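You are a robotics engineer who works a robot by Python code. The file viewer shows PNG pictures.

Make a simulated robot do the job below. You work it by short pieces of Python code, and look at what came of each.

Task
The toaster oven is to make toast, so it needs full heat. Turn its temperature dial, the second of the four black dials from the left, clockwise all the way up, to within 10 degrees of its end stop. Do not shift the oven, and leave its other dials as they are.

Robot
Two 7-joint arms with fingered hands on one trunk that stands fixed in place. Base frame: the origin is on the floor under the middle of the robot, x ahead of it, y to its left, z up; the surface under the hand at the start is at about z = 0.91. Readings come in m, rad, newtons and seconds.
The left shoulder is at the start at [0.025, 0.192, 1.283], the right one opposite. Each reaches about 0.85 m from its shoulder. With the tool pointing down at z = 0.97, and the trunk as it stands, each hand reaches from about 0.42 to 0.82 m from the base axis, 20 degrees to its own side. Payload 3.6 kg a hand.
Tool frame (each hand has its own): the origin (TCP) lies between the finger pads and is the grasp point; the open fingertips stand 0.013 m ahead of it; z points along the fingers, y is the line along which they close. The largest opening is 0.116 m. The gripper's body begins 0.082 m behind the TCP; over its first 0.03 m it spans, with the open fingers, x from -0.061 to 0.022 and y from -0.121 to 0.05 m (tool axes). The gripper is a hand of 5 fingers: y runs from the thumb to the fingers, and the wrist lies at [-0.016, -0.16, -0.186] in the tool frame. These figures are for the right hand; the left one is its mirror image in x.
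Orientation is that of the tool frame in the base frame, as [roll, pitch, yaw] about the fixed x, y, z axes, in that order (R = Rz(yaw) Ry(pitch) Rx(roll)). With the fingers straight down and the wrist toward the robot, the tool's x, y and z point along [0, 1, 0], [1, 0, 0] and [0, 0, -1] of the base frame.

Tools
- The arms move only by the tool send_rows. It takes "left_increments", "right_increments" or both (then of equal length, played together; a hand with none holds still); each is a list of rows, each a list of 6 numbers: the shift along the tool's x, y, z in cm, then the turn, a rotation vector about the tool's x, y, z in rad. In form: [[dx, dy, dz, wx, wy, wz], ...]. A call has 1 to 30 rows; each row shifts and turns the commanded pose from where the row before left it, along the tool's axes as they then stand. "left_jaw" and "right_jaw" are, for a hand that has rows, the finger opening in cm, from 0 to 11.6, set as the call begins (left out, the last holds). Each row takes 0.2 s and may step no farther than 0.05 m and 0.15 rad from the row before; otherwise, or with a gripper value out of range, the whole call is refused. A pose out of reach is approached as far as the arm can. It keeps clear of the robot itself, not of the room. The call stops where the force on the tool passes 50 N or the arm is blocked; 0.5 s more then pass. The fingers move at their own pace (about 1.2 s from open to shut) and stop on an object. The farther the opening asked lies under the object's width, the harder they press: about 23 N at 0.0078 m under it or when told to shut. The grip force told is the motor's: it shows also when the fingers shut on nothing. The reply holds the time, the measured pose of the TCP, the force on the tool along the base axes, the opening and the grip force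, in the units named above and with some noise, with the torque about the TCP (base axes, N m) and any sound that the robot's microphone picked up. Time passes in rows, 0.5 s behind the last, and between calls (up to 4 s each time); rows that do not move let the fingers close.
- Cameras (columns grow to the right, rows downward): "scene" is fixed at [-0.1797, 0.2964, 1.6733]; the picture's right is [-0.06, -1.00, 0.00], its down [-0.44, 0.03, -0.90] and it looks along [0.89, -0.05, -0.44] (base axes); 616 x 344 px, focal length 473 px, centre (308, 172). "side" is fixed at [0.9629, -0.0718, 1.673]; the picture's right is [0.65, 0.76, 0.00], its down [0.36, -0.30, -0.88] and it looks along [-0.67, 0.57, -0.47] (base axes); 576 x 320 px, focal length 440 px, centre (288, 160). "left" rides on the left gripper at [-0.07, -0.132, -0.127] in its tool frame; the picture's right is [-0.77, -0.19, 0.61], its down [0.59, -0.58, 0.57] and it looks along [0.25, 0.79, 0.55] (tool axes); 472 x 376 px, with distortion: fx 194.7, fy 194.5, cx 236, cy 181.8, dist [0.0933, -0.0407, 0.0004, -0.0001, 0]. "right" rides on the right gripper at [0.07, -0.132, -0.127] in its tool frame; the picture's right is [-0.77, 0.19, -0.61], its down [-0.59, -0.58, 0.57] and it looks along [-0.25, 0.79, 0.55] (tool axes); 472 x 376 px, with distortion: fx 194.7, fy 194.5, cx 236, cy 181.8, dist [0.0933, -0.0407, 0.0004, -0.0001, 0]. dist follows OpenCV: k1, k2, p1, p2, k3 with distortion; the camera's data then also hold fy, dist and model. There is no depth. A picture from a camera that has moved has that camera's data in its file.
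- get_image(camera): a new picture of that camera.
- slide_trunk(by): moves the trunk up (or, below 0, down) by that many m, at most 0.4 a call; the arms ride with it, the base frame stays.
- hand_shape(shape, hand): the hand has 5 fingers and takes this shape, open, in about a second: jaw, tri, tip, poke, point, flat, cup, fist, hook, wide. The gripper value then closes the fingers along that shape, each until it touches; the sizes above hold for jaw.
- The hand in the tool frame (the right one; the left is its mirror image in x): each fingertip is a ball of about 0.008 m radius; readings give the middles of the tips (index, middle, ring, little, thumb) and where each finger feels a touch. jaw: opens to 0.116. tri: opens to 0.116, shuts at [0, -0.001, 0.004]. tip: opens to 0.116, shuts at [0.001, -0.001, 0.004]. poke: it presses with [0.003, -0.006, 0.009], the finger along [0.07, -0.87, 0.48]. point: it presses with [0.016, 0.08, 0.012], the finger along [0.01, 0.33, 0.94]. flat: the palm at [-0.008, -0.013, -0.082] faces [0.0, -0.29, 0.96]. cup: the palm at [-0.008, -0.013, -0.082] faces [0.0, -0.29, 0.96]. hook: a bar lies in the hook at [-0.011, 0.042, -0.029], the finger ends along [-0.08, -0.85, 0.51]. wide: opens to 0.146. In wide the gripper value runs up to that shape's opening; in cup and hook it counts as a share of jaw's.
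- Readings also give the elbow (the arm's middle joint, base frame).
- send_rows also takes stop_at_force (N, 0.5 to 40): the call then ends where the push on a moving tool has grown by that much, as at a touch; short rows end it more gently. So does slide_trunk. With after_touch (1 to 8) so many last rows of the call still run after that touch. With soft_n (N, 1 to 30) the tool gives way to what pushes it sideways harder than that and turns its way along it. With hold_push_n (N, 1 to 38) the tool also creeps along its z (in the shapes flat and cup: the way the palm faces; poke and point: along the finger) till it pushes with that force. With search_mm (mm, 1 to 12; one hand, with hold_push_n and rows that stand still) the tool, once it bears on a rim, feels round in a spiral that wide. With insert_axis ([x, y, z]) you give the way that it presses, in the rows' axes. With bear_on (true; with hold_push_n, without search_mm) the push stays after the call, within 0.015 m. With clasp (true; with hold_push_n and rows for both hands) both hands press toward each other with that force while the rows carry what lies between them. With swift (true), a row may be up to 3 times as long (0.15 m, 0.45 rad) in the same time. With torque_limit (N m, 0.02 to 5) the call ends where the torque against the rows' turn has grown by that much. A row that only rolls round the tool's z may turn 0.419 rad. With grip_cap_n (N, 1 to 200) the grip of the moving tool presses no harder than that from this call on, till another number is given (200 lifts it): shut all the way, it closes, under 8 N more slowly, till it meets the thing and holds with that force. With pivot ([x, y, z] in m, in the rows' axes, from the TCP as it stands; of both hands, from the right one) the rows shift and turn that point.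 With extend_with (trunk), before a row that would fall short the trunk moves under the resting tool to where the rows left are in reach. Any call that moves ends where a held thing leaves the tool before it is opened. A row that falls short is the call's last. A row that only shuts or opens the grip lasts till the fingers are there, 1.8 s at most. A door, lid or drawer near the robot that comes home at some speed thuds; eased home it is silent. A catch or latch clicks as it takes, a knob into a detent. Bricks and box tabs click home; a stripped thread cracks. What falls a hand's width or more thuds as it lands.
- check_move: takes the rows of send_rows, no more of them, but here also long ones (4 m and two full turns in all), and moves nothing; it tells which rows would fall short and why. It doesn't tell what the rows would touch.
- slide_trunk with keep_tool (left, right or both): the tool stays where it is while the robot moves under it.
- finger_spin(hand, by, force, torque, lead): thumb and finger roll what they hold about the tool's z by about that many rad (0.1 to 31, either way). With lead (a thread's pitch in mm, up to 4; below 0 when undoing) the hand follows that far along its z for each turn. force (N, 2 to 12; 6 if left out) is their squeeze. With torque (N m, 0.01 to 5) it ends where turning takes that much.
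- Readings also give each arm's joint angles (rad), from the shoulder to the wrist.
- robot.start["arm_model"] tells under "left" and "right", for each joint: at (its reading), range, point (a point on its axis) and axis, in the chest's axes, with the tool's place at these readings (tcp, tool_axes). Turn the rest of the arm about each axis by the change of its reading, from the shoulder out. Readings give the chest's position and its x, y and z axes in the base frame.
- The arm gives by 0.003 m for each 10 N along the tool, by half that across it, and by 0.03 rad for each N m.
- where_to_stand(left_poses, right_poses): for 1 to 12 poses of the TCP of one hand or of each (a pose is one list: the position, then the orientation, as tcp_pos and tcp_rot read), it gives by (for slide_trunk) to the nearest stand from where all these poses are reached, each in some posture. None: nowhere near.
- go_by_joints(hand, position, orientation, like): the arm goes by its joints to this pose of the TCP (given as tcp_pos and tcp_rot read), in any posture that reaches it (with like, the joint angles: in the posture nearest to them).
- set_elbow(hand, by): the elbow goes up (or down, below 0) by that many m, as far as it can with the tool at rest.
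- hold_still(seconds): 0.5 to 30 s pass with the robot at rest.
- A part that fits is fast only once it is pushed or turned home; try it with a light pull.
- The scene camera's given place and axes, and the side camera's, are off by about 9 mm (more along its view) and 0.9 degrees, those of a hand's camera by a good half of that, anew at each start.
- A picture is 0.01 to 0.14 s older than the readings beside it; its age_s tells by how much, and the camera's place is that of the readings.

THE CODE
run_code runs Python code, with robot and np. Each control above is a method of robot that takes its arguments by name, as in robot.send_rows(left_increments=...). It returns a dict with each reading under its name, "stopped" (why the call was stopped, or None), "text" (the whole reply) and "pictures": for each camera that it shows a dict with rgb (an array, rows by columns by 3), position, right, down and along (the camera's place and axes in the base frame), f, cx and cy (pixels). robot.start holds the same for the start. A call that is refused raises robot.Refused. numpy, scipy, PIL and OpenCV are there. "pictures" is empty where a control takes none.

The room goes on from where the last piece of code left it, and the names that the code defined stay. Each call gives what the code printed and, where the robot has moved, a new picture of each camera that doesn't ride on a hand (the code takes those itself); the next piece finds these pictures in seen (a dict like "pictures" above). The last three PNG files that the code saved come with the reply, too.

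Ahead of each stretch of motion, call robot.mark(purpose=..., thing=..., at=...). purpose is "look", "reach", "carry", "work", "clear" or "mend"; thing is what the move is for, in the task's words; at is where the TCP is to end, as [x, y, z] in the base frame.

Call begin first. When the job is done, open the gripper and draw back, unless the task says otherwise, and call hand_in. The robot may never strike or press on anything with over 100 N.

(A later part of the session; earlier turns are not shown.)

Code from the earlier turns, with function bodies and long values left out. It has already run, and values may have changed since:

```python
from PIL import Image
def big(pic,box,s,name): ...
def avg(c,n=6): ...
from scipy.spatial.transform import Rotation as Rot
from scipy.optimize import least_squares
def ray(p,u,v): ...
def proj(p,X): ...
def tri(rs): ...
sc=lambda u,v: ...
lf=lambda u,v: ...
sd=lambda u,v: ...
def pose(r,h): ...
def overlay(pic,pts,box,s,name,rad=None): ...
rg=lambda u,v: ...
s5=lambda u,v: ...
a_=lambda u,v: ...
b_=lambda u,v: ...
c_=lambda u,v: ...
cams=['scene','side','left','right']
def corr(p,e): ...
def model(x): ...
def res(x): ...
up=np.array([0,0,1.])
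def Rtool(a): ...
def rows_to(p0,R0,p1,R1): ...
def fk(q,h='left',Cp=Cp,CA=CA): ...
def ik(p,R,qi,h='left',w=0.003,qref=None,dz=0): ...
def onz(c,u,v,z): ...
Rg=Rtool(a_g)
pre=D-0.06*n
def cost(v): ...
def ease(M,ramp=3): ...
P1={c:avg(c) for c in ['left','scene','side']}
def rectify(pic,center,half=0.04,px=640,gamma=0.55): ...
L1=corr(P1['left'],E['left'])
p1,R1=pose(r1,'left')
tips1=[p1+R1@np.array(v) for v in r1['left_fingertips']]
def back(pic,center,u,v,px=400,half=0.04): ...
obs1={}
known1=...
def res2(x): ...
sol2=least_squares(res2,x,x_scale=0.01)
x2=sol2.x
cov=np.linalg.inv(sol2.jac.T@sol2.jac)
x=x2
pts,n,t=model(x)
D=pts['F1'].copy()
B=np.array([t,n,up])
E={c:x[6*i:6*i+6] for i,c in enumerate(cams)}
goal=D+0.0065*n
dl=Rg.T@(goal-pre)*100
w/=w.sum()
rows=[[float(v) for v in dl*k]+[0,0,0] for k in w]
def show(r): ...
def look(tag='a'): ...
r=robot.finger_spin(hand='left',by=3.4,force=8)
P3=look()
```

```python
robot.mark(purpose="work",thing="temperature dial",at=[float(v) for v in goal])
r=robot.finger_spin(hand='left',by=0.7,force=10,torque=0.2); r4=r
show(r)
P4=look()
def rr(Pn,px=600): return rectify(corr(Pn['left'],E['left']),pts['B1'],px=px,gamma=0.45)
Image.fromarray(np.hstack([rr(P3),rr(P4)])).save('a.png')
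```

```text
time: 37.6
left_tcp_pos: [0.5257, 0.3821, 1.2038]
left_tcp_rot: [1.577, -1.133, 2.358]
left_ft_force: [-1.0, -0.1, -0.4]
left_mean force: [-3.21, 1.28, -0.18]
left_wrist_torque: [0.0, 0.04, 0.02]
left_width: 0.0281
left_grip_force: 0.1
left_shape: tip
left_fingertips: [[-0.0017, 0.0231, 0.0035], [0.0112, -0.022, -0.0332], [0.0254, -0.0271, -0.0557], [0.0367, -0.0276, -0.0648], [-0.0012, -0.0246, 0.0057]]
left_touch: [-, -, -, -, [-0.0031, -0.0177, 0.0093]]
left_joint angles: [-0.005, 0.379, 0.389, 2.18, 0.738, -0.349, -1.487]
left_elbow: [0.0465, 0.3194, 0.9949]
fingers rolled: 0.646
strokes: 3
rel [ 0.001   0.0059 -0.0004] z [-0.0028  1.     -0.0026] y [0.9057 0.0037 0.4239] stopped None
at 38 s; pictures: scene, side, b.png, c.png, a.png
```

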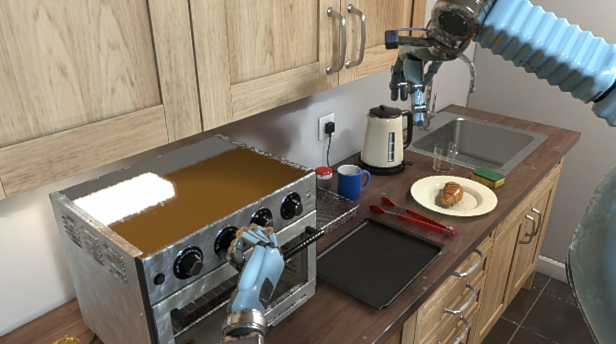

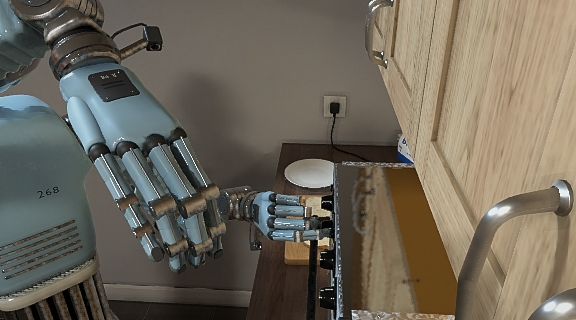

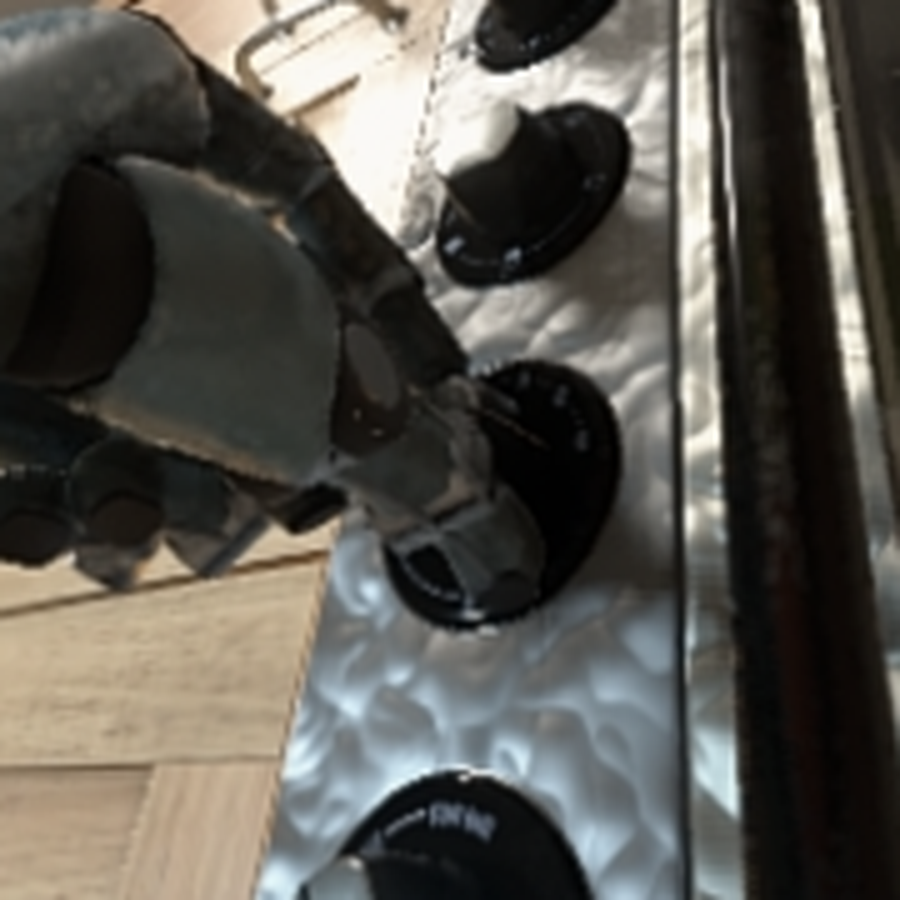

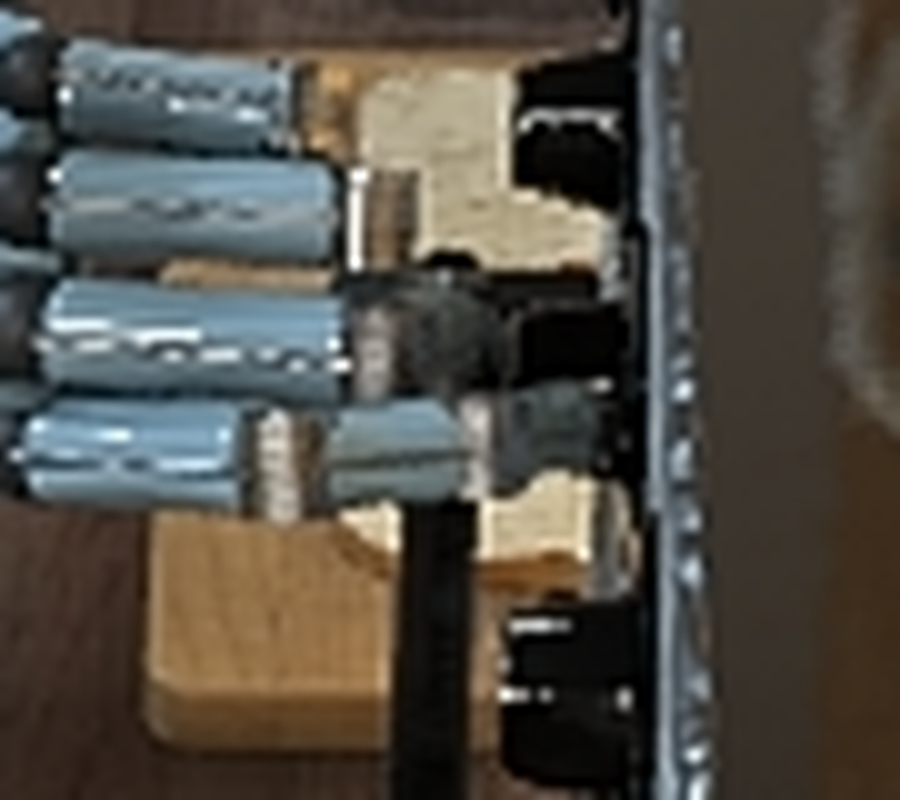

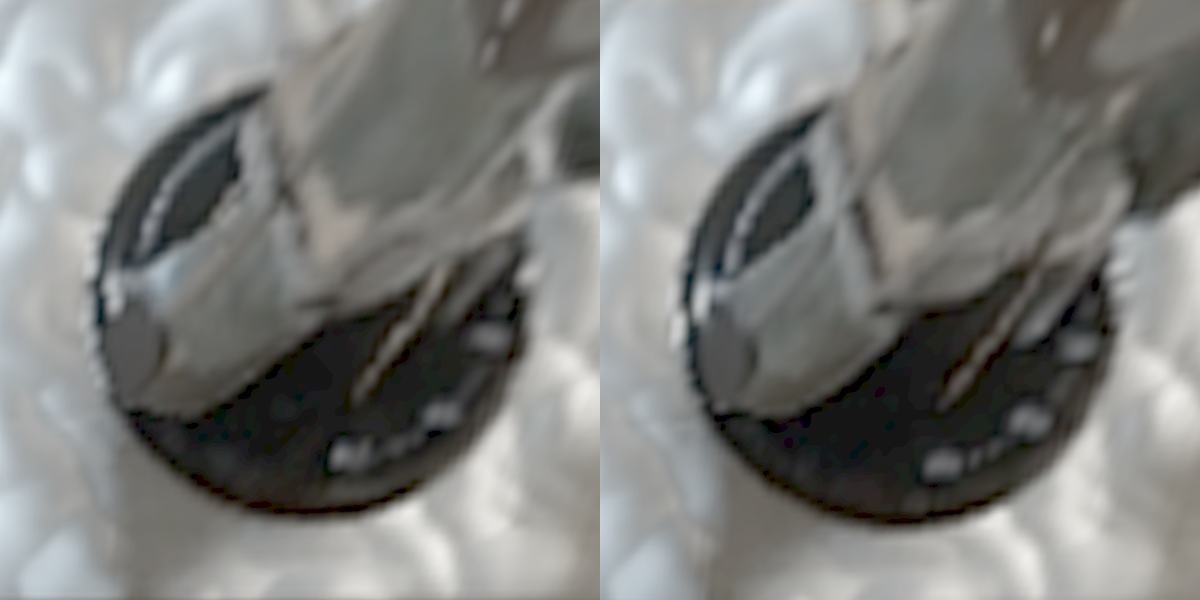

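```python
robot.mark(purpose="work",thing="temperature dial",at=[float(v) for v in goal])
rows=[[0,0,0,0,0,0]]*2+[[0,0,0,0,0,0.03]]*12
r=robot.send_rows(left_increments=rows,left_jaw=0,grip_cap_n=16,torque_limit=0.2); r5=r
show(r); print('torque about axis',np.array(r['left_wrist_torque'])@n)
Rb=pose(r4,'left')[1]; print('turned',Rot.from_matrix(Rb.T@pose(r,'left')[1]).as_rotvec())
P5=look()
Image.fromarray(np.hstack([rr(P4),rr(P5)])).save('a.png')
```

```text
time: 43.7
left_tcp_pos: [0.5254, 0.3801, 1.2052]
left_tcp_rot: [1.549, -1.48, 2.38]
left_ft_force: [0.2, -2.1, -0.5]
left_wrist_torque: [-0.09, -0.13, -0.08]
left_width: 0.0189
left_grip_force: 15.9
left_shape: tip
left_fingertips: [[0.0, 0.0152, 0.0045], [0.0099, -0.0219, -0.046], [0.0253, -0.0253, -0.0651], [0.0378, -0.0273, -0.0712], [-0.0019, -0.0203, 0.0042]]
left_touch: [[0.0007, 0.0107, 0.0093], -, -, -, [-0.0021, -0.0163, 0.0034]]
left_joint angles: [0.037, 0.527, 0.424, 2.262, 0.665, -0.717, -1.48]
left_elbow: [0.0592, 0.3591, 1.0158]
left joints allow a turn about the tool's z of: [3.316, -5.585]
stopped in row 14 (left hand): the torque grew by the amount asked; the commanded pose is now the measured one
rel [0.0022 0.0043 0.001 ] z [0.0025 1.     0.002 ] y [ 0.9959 -0.0027  0.0907] stopped stopped in row 14 (left hand): the torque grew by the amount asked; the commanded pose is now the measured one
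torque about axis -0.15569253602996797
turned [-0.0064  0.0031  0.347 ]
at 44 s; pictures: scene, side, b.png, c.png, a.png
```

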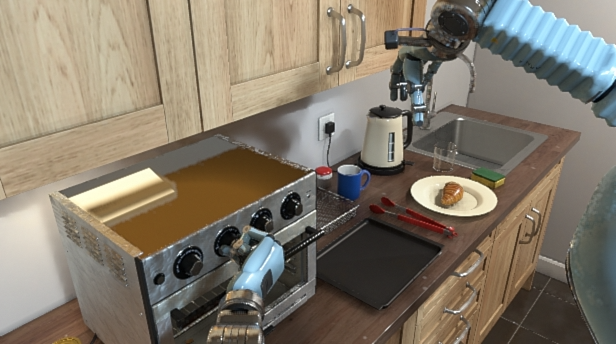

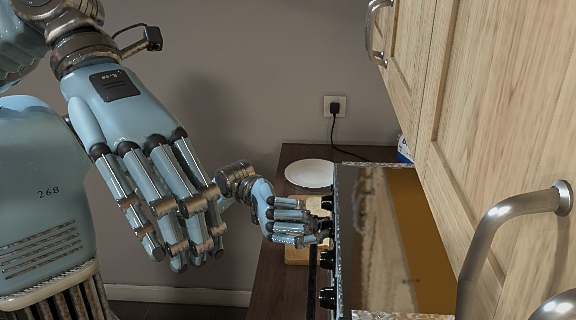

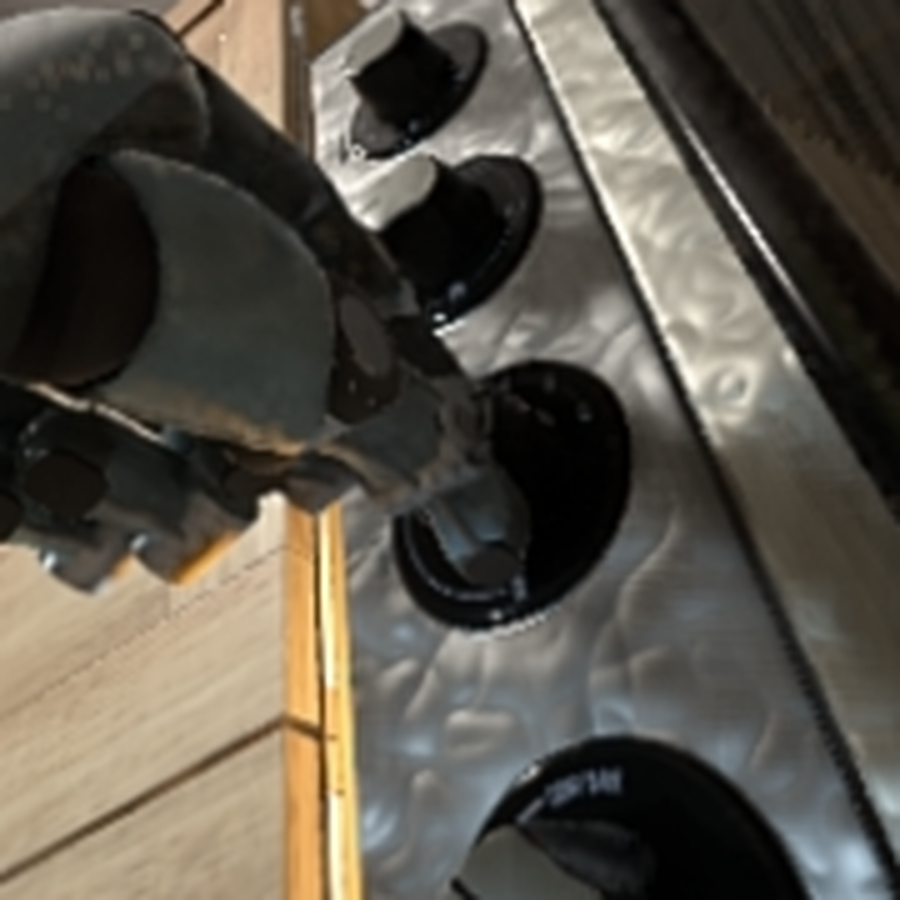

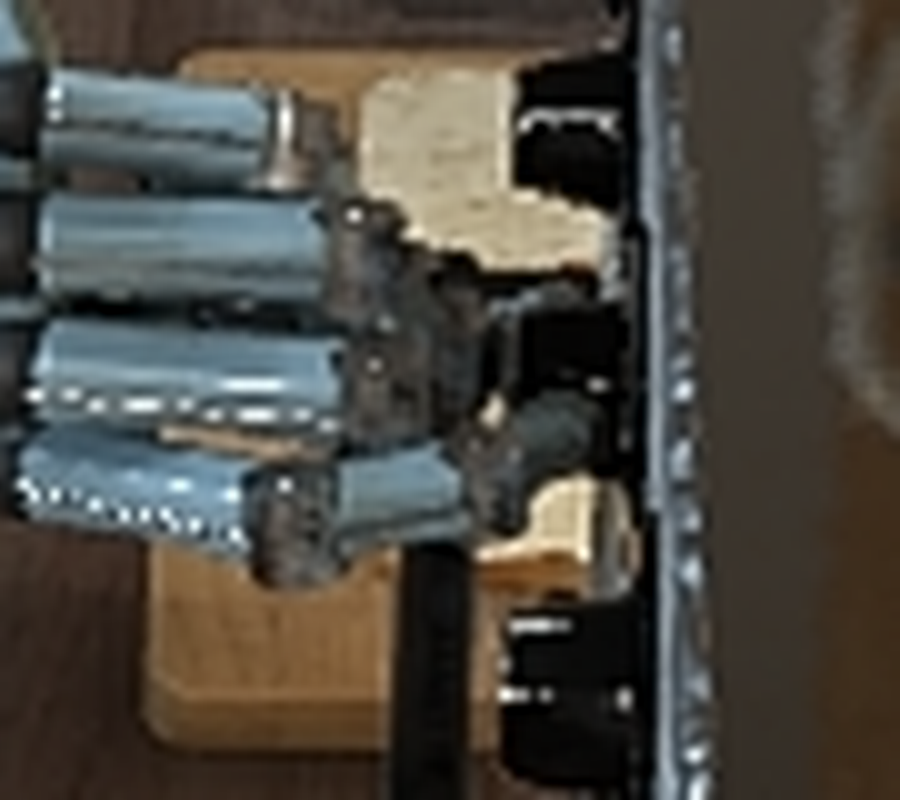

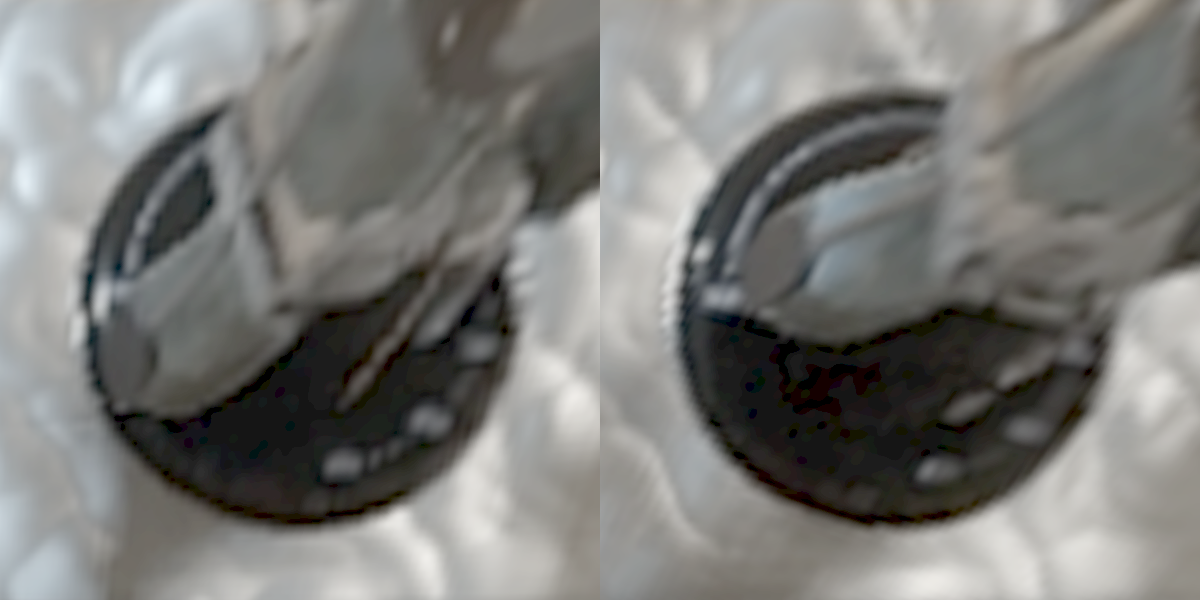

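```python
p5,R5=pose(r5,'left')
end=D-0.10*n
w=np.array([0,0,0.5,1.2,2,2.2,2.0,1.5,0.9,0.4]); s=np.r_[0,np.cumsum(w)]/w.sum()
wr=np.array([0,0,0,0,0.4,1,1.2,1.2,0.9,0.4]); sr=np.r_[0,np.cumsum(wr)]/wr.sum()
pp=[(p5+(end-p5)*a_,R5@Rot.from_rotvec([0,0,-0.5*b_]).as_matrix()) for a_,b_ in zip(s,sr)]
rows=[[float(v) for v in rows_to(*pp[i],*pp[i+1])] for i in range(len(w))]
c=robot.check_move(left_increments=rows); print(c['text'])
if 'every row is in reach' in c['text']:
    robot.mark(purpose="clear",thing="temperature dial",at=[float(v) for v in end])
    r=robot.send_rows(left_increments=rows,left_jaw=6.0); r6=r; show(r)
    P6={c:avg(c,12) for c in ['left','scene','side']}
    L6=corr(P6['left'],E['left']); L1=corr(P1['left'],E['left'])
    Image.fromarray(np.vstack([np.hstack([rectify(L,pts[k+'%d'%i],px=400) for i in range(4)]) for L,k in [(L1,'B'),(L6,'B'),(L6,'F')]])).save('a.png')
    im=np.vstack([P1['scene']['rgb'][170:300,140:330],P6['scene']['rgb'][170:300,140:330]])
    Image.fromarray(im).resize((190*5,260*5),Image.LANCZOS).save('b.png')
    Image.fromarray(np.hstack([rectify(L6,pts['B1'],px=700,gamma=.45),rectify(L6,pts['F1'],px=700,gamma=.7)])).save('c.png')
```

```text
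every row is in reach
left fingertips at the last pose, as now bent (base frame): [[0.463, 0.303, 1.212], [0.402, 0.292, 1.199], [0.38, 0.287, 1.212], [0.369, 0.288, 1.22], [0.442, 0.323, 1.19]]
time: 47.0
left_tcp_pos: [0.4503, 0.3091, 1.2023]
left_tcp_rot: [1.573, -0.981, 2.363]
left_ft_force: [0.4, -0.4, -0.1]
left_wrist_torque: [0.01, 0.01, -0.01]
left_width: 0.0598
left_grip_force: 0.0
left_shape: tip
left_fingertips: [[-0.0001, 0.0376, 0.004], [0.0095, -0.0211, -0.0423], [0.0253, -0.0264, -0.0522], [0.0369, -0.0283, -0.0602], [-0.0012, -0.0381, 0.0045]]
left_joint angles: [-0.223, 0.127, 0.239, 2.45, 0.541, -0.234, -1.415]
left_elbow: [-0.0245, 0.238, 0.9771]
left joints allow a turn about the tool's z of: [0.175, -1.222]
rel [-0.0012 -0.099  -0.0019] z [-0.004   1.     -0.0012] y [0.831  0.004  0.5562] stopped None
at 47 s; pictures: scene, side, a.png, b.png, c.png
```

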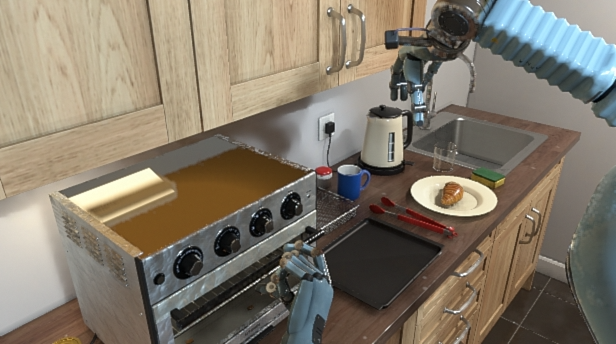

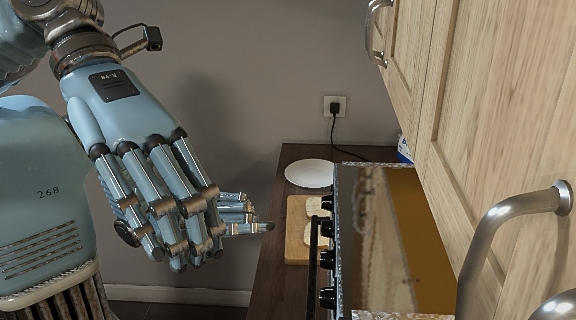

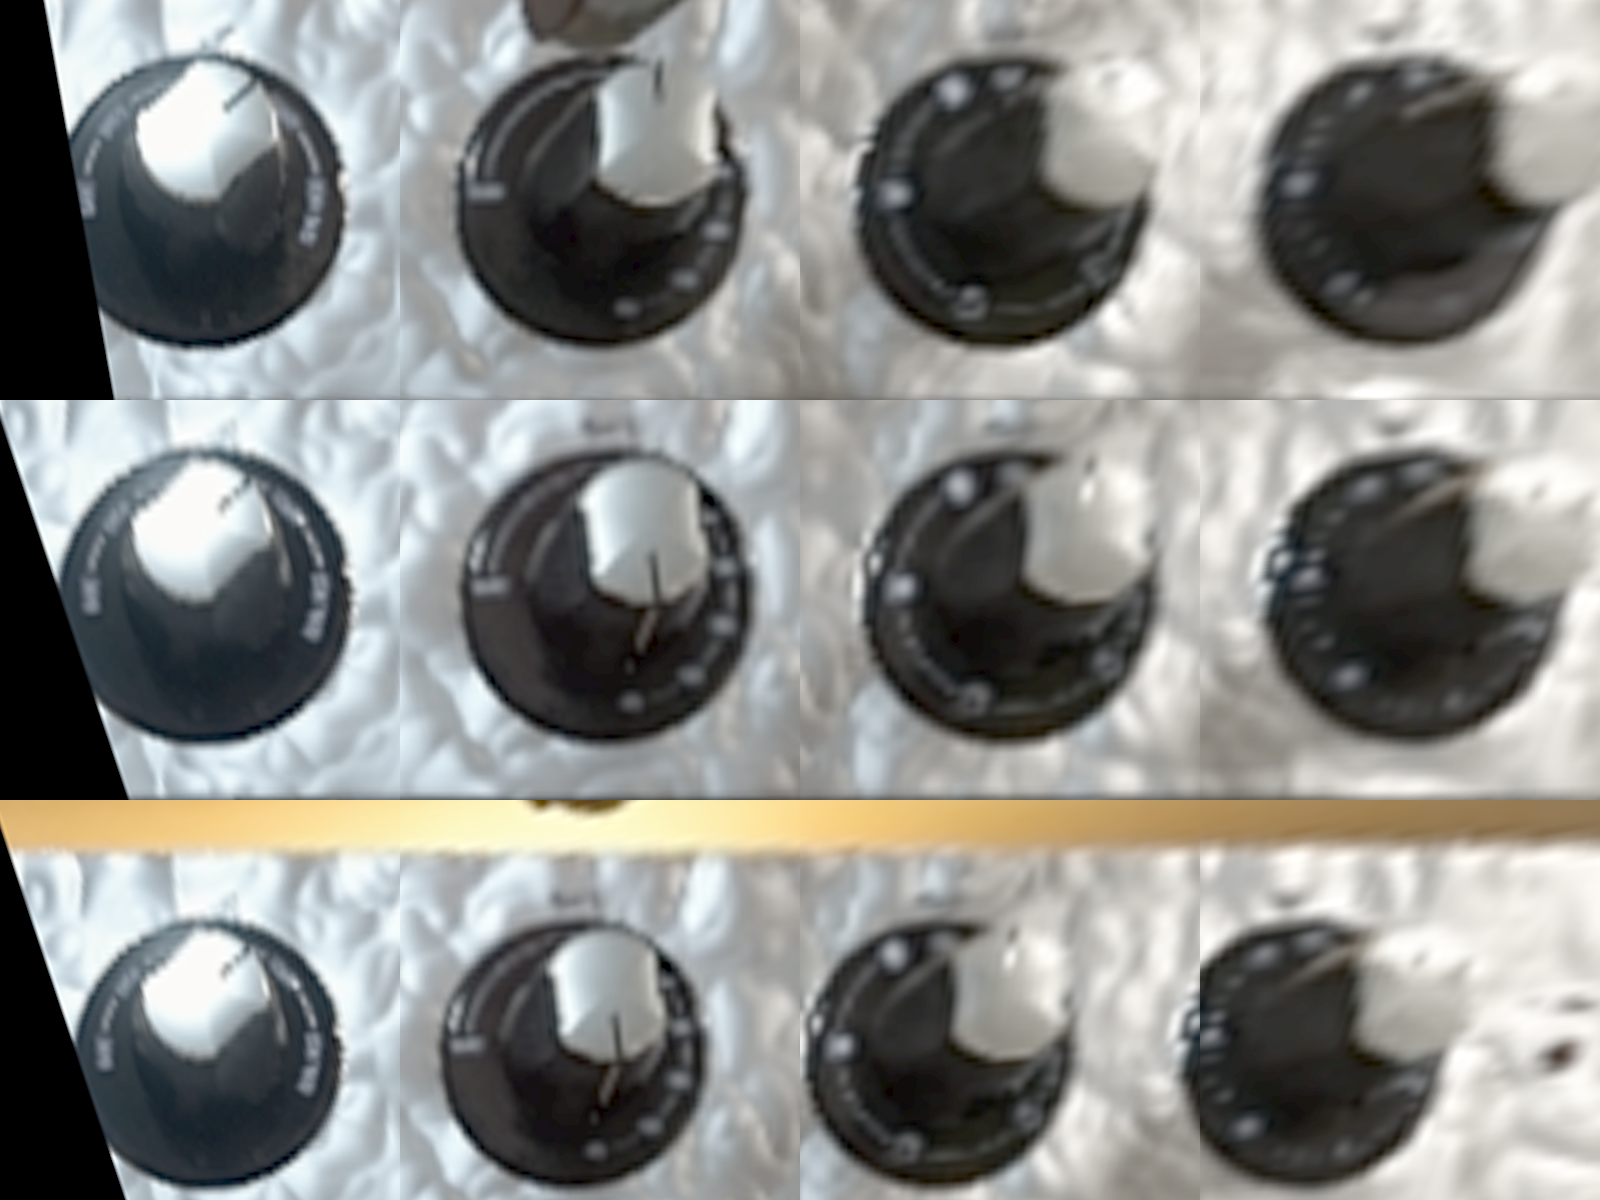

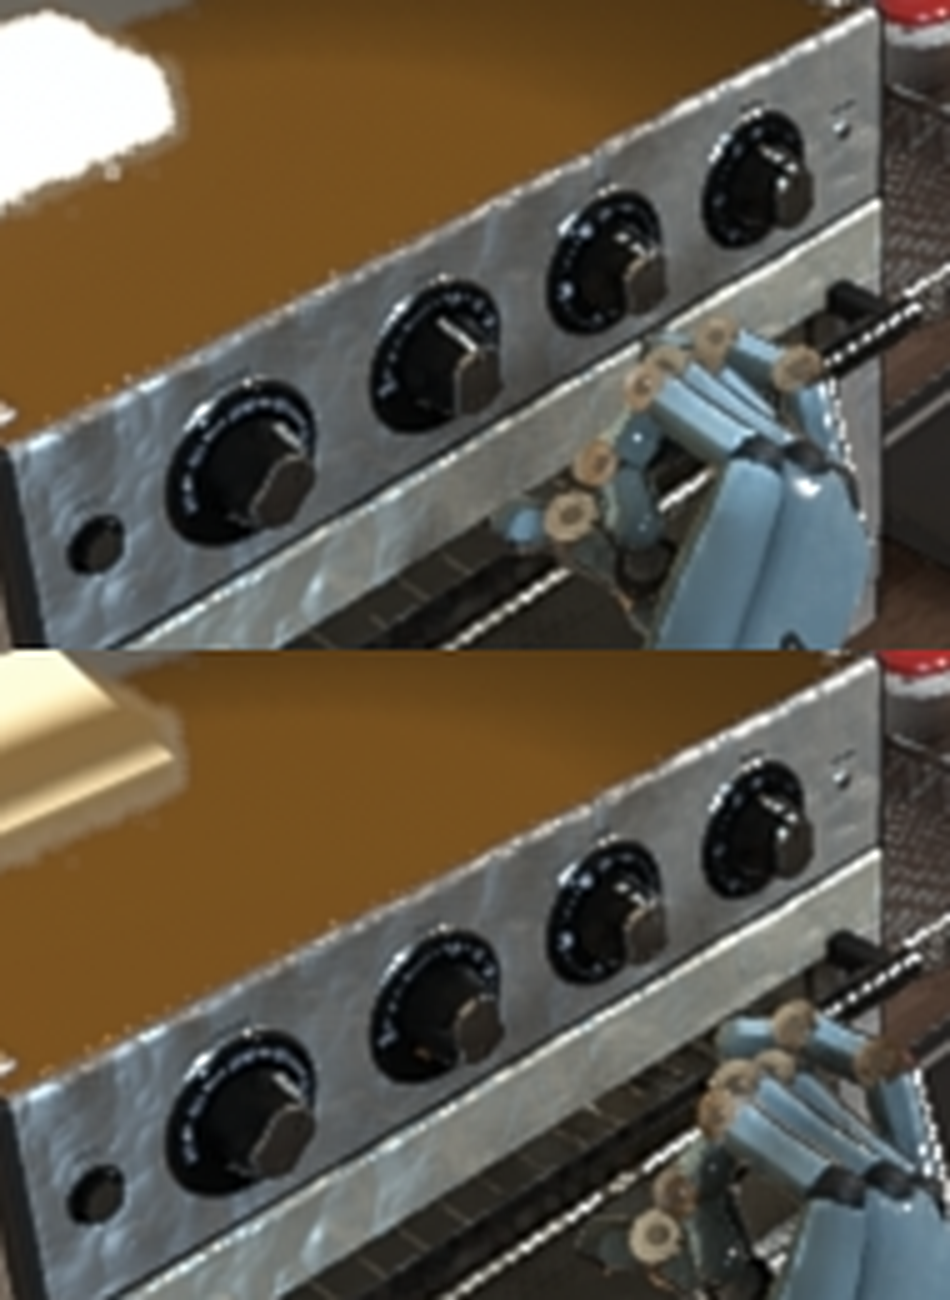

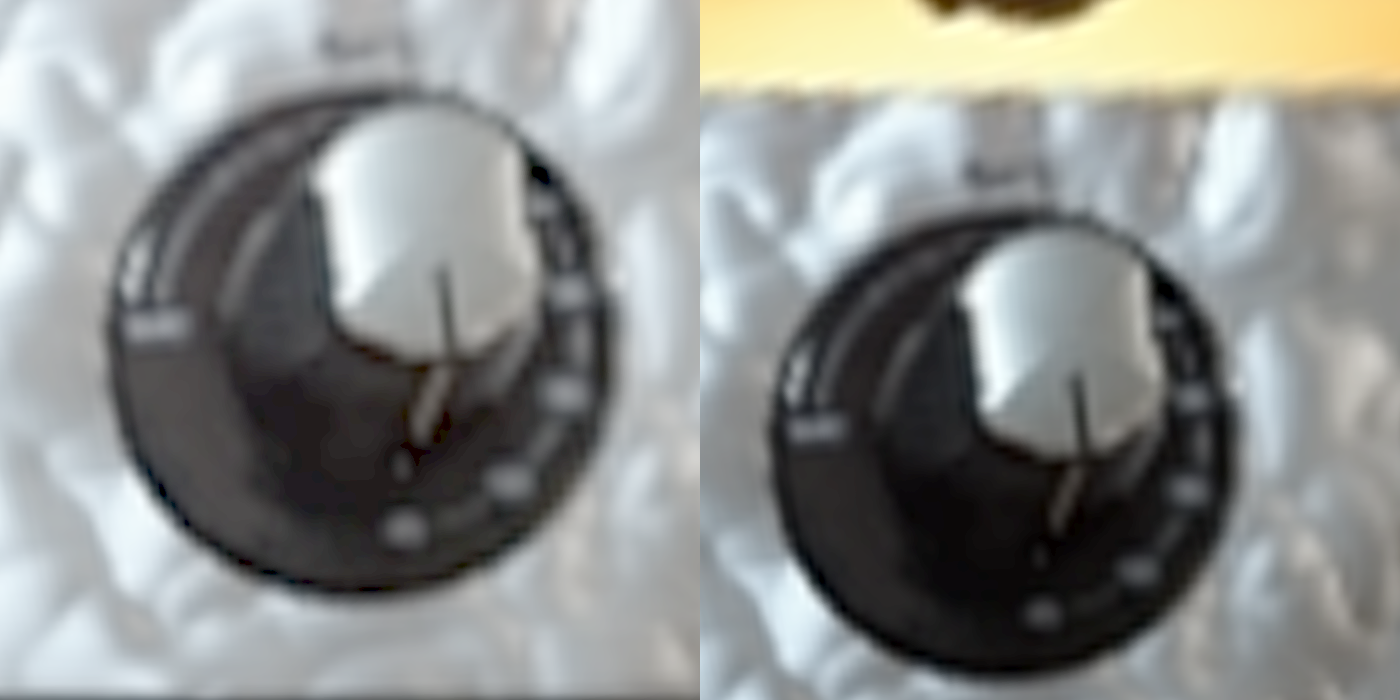

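Request:
hand_in()

```text
Handed in.
```

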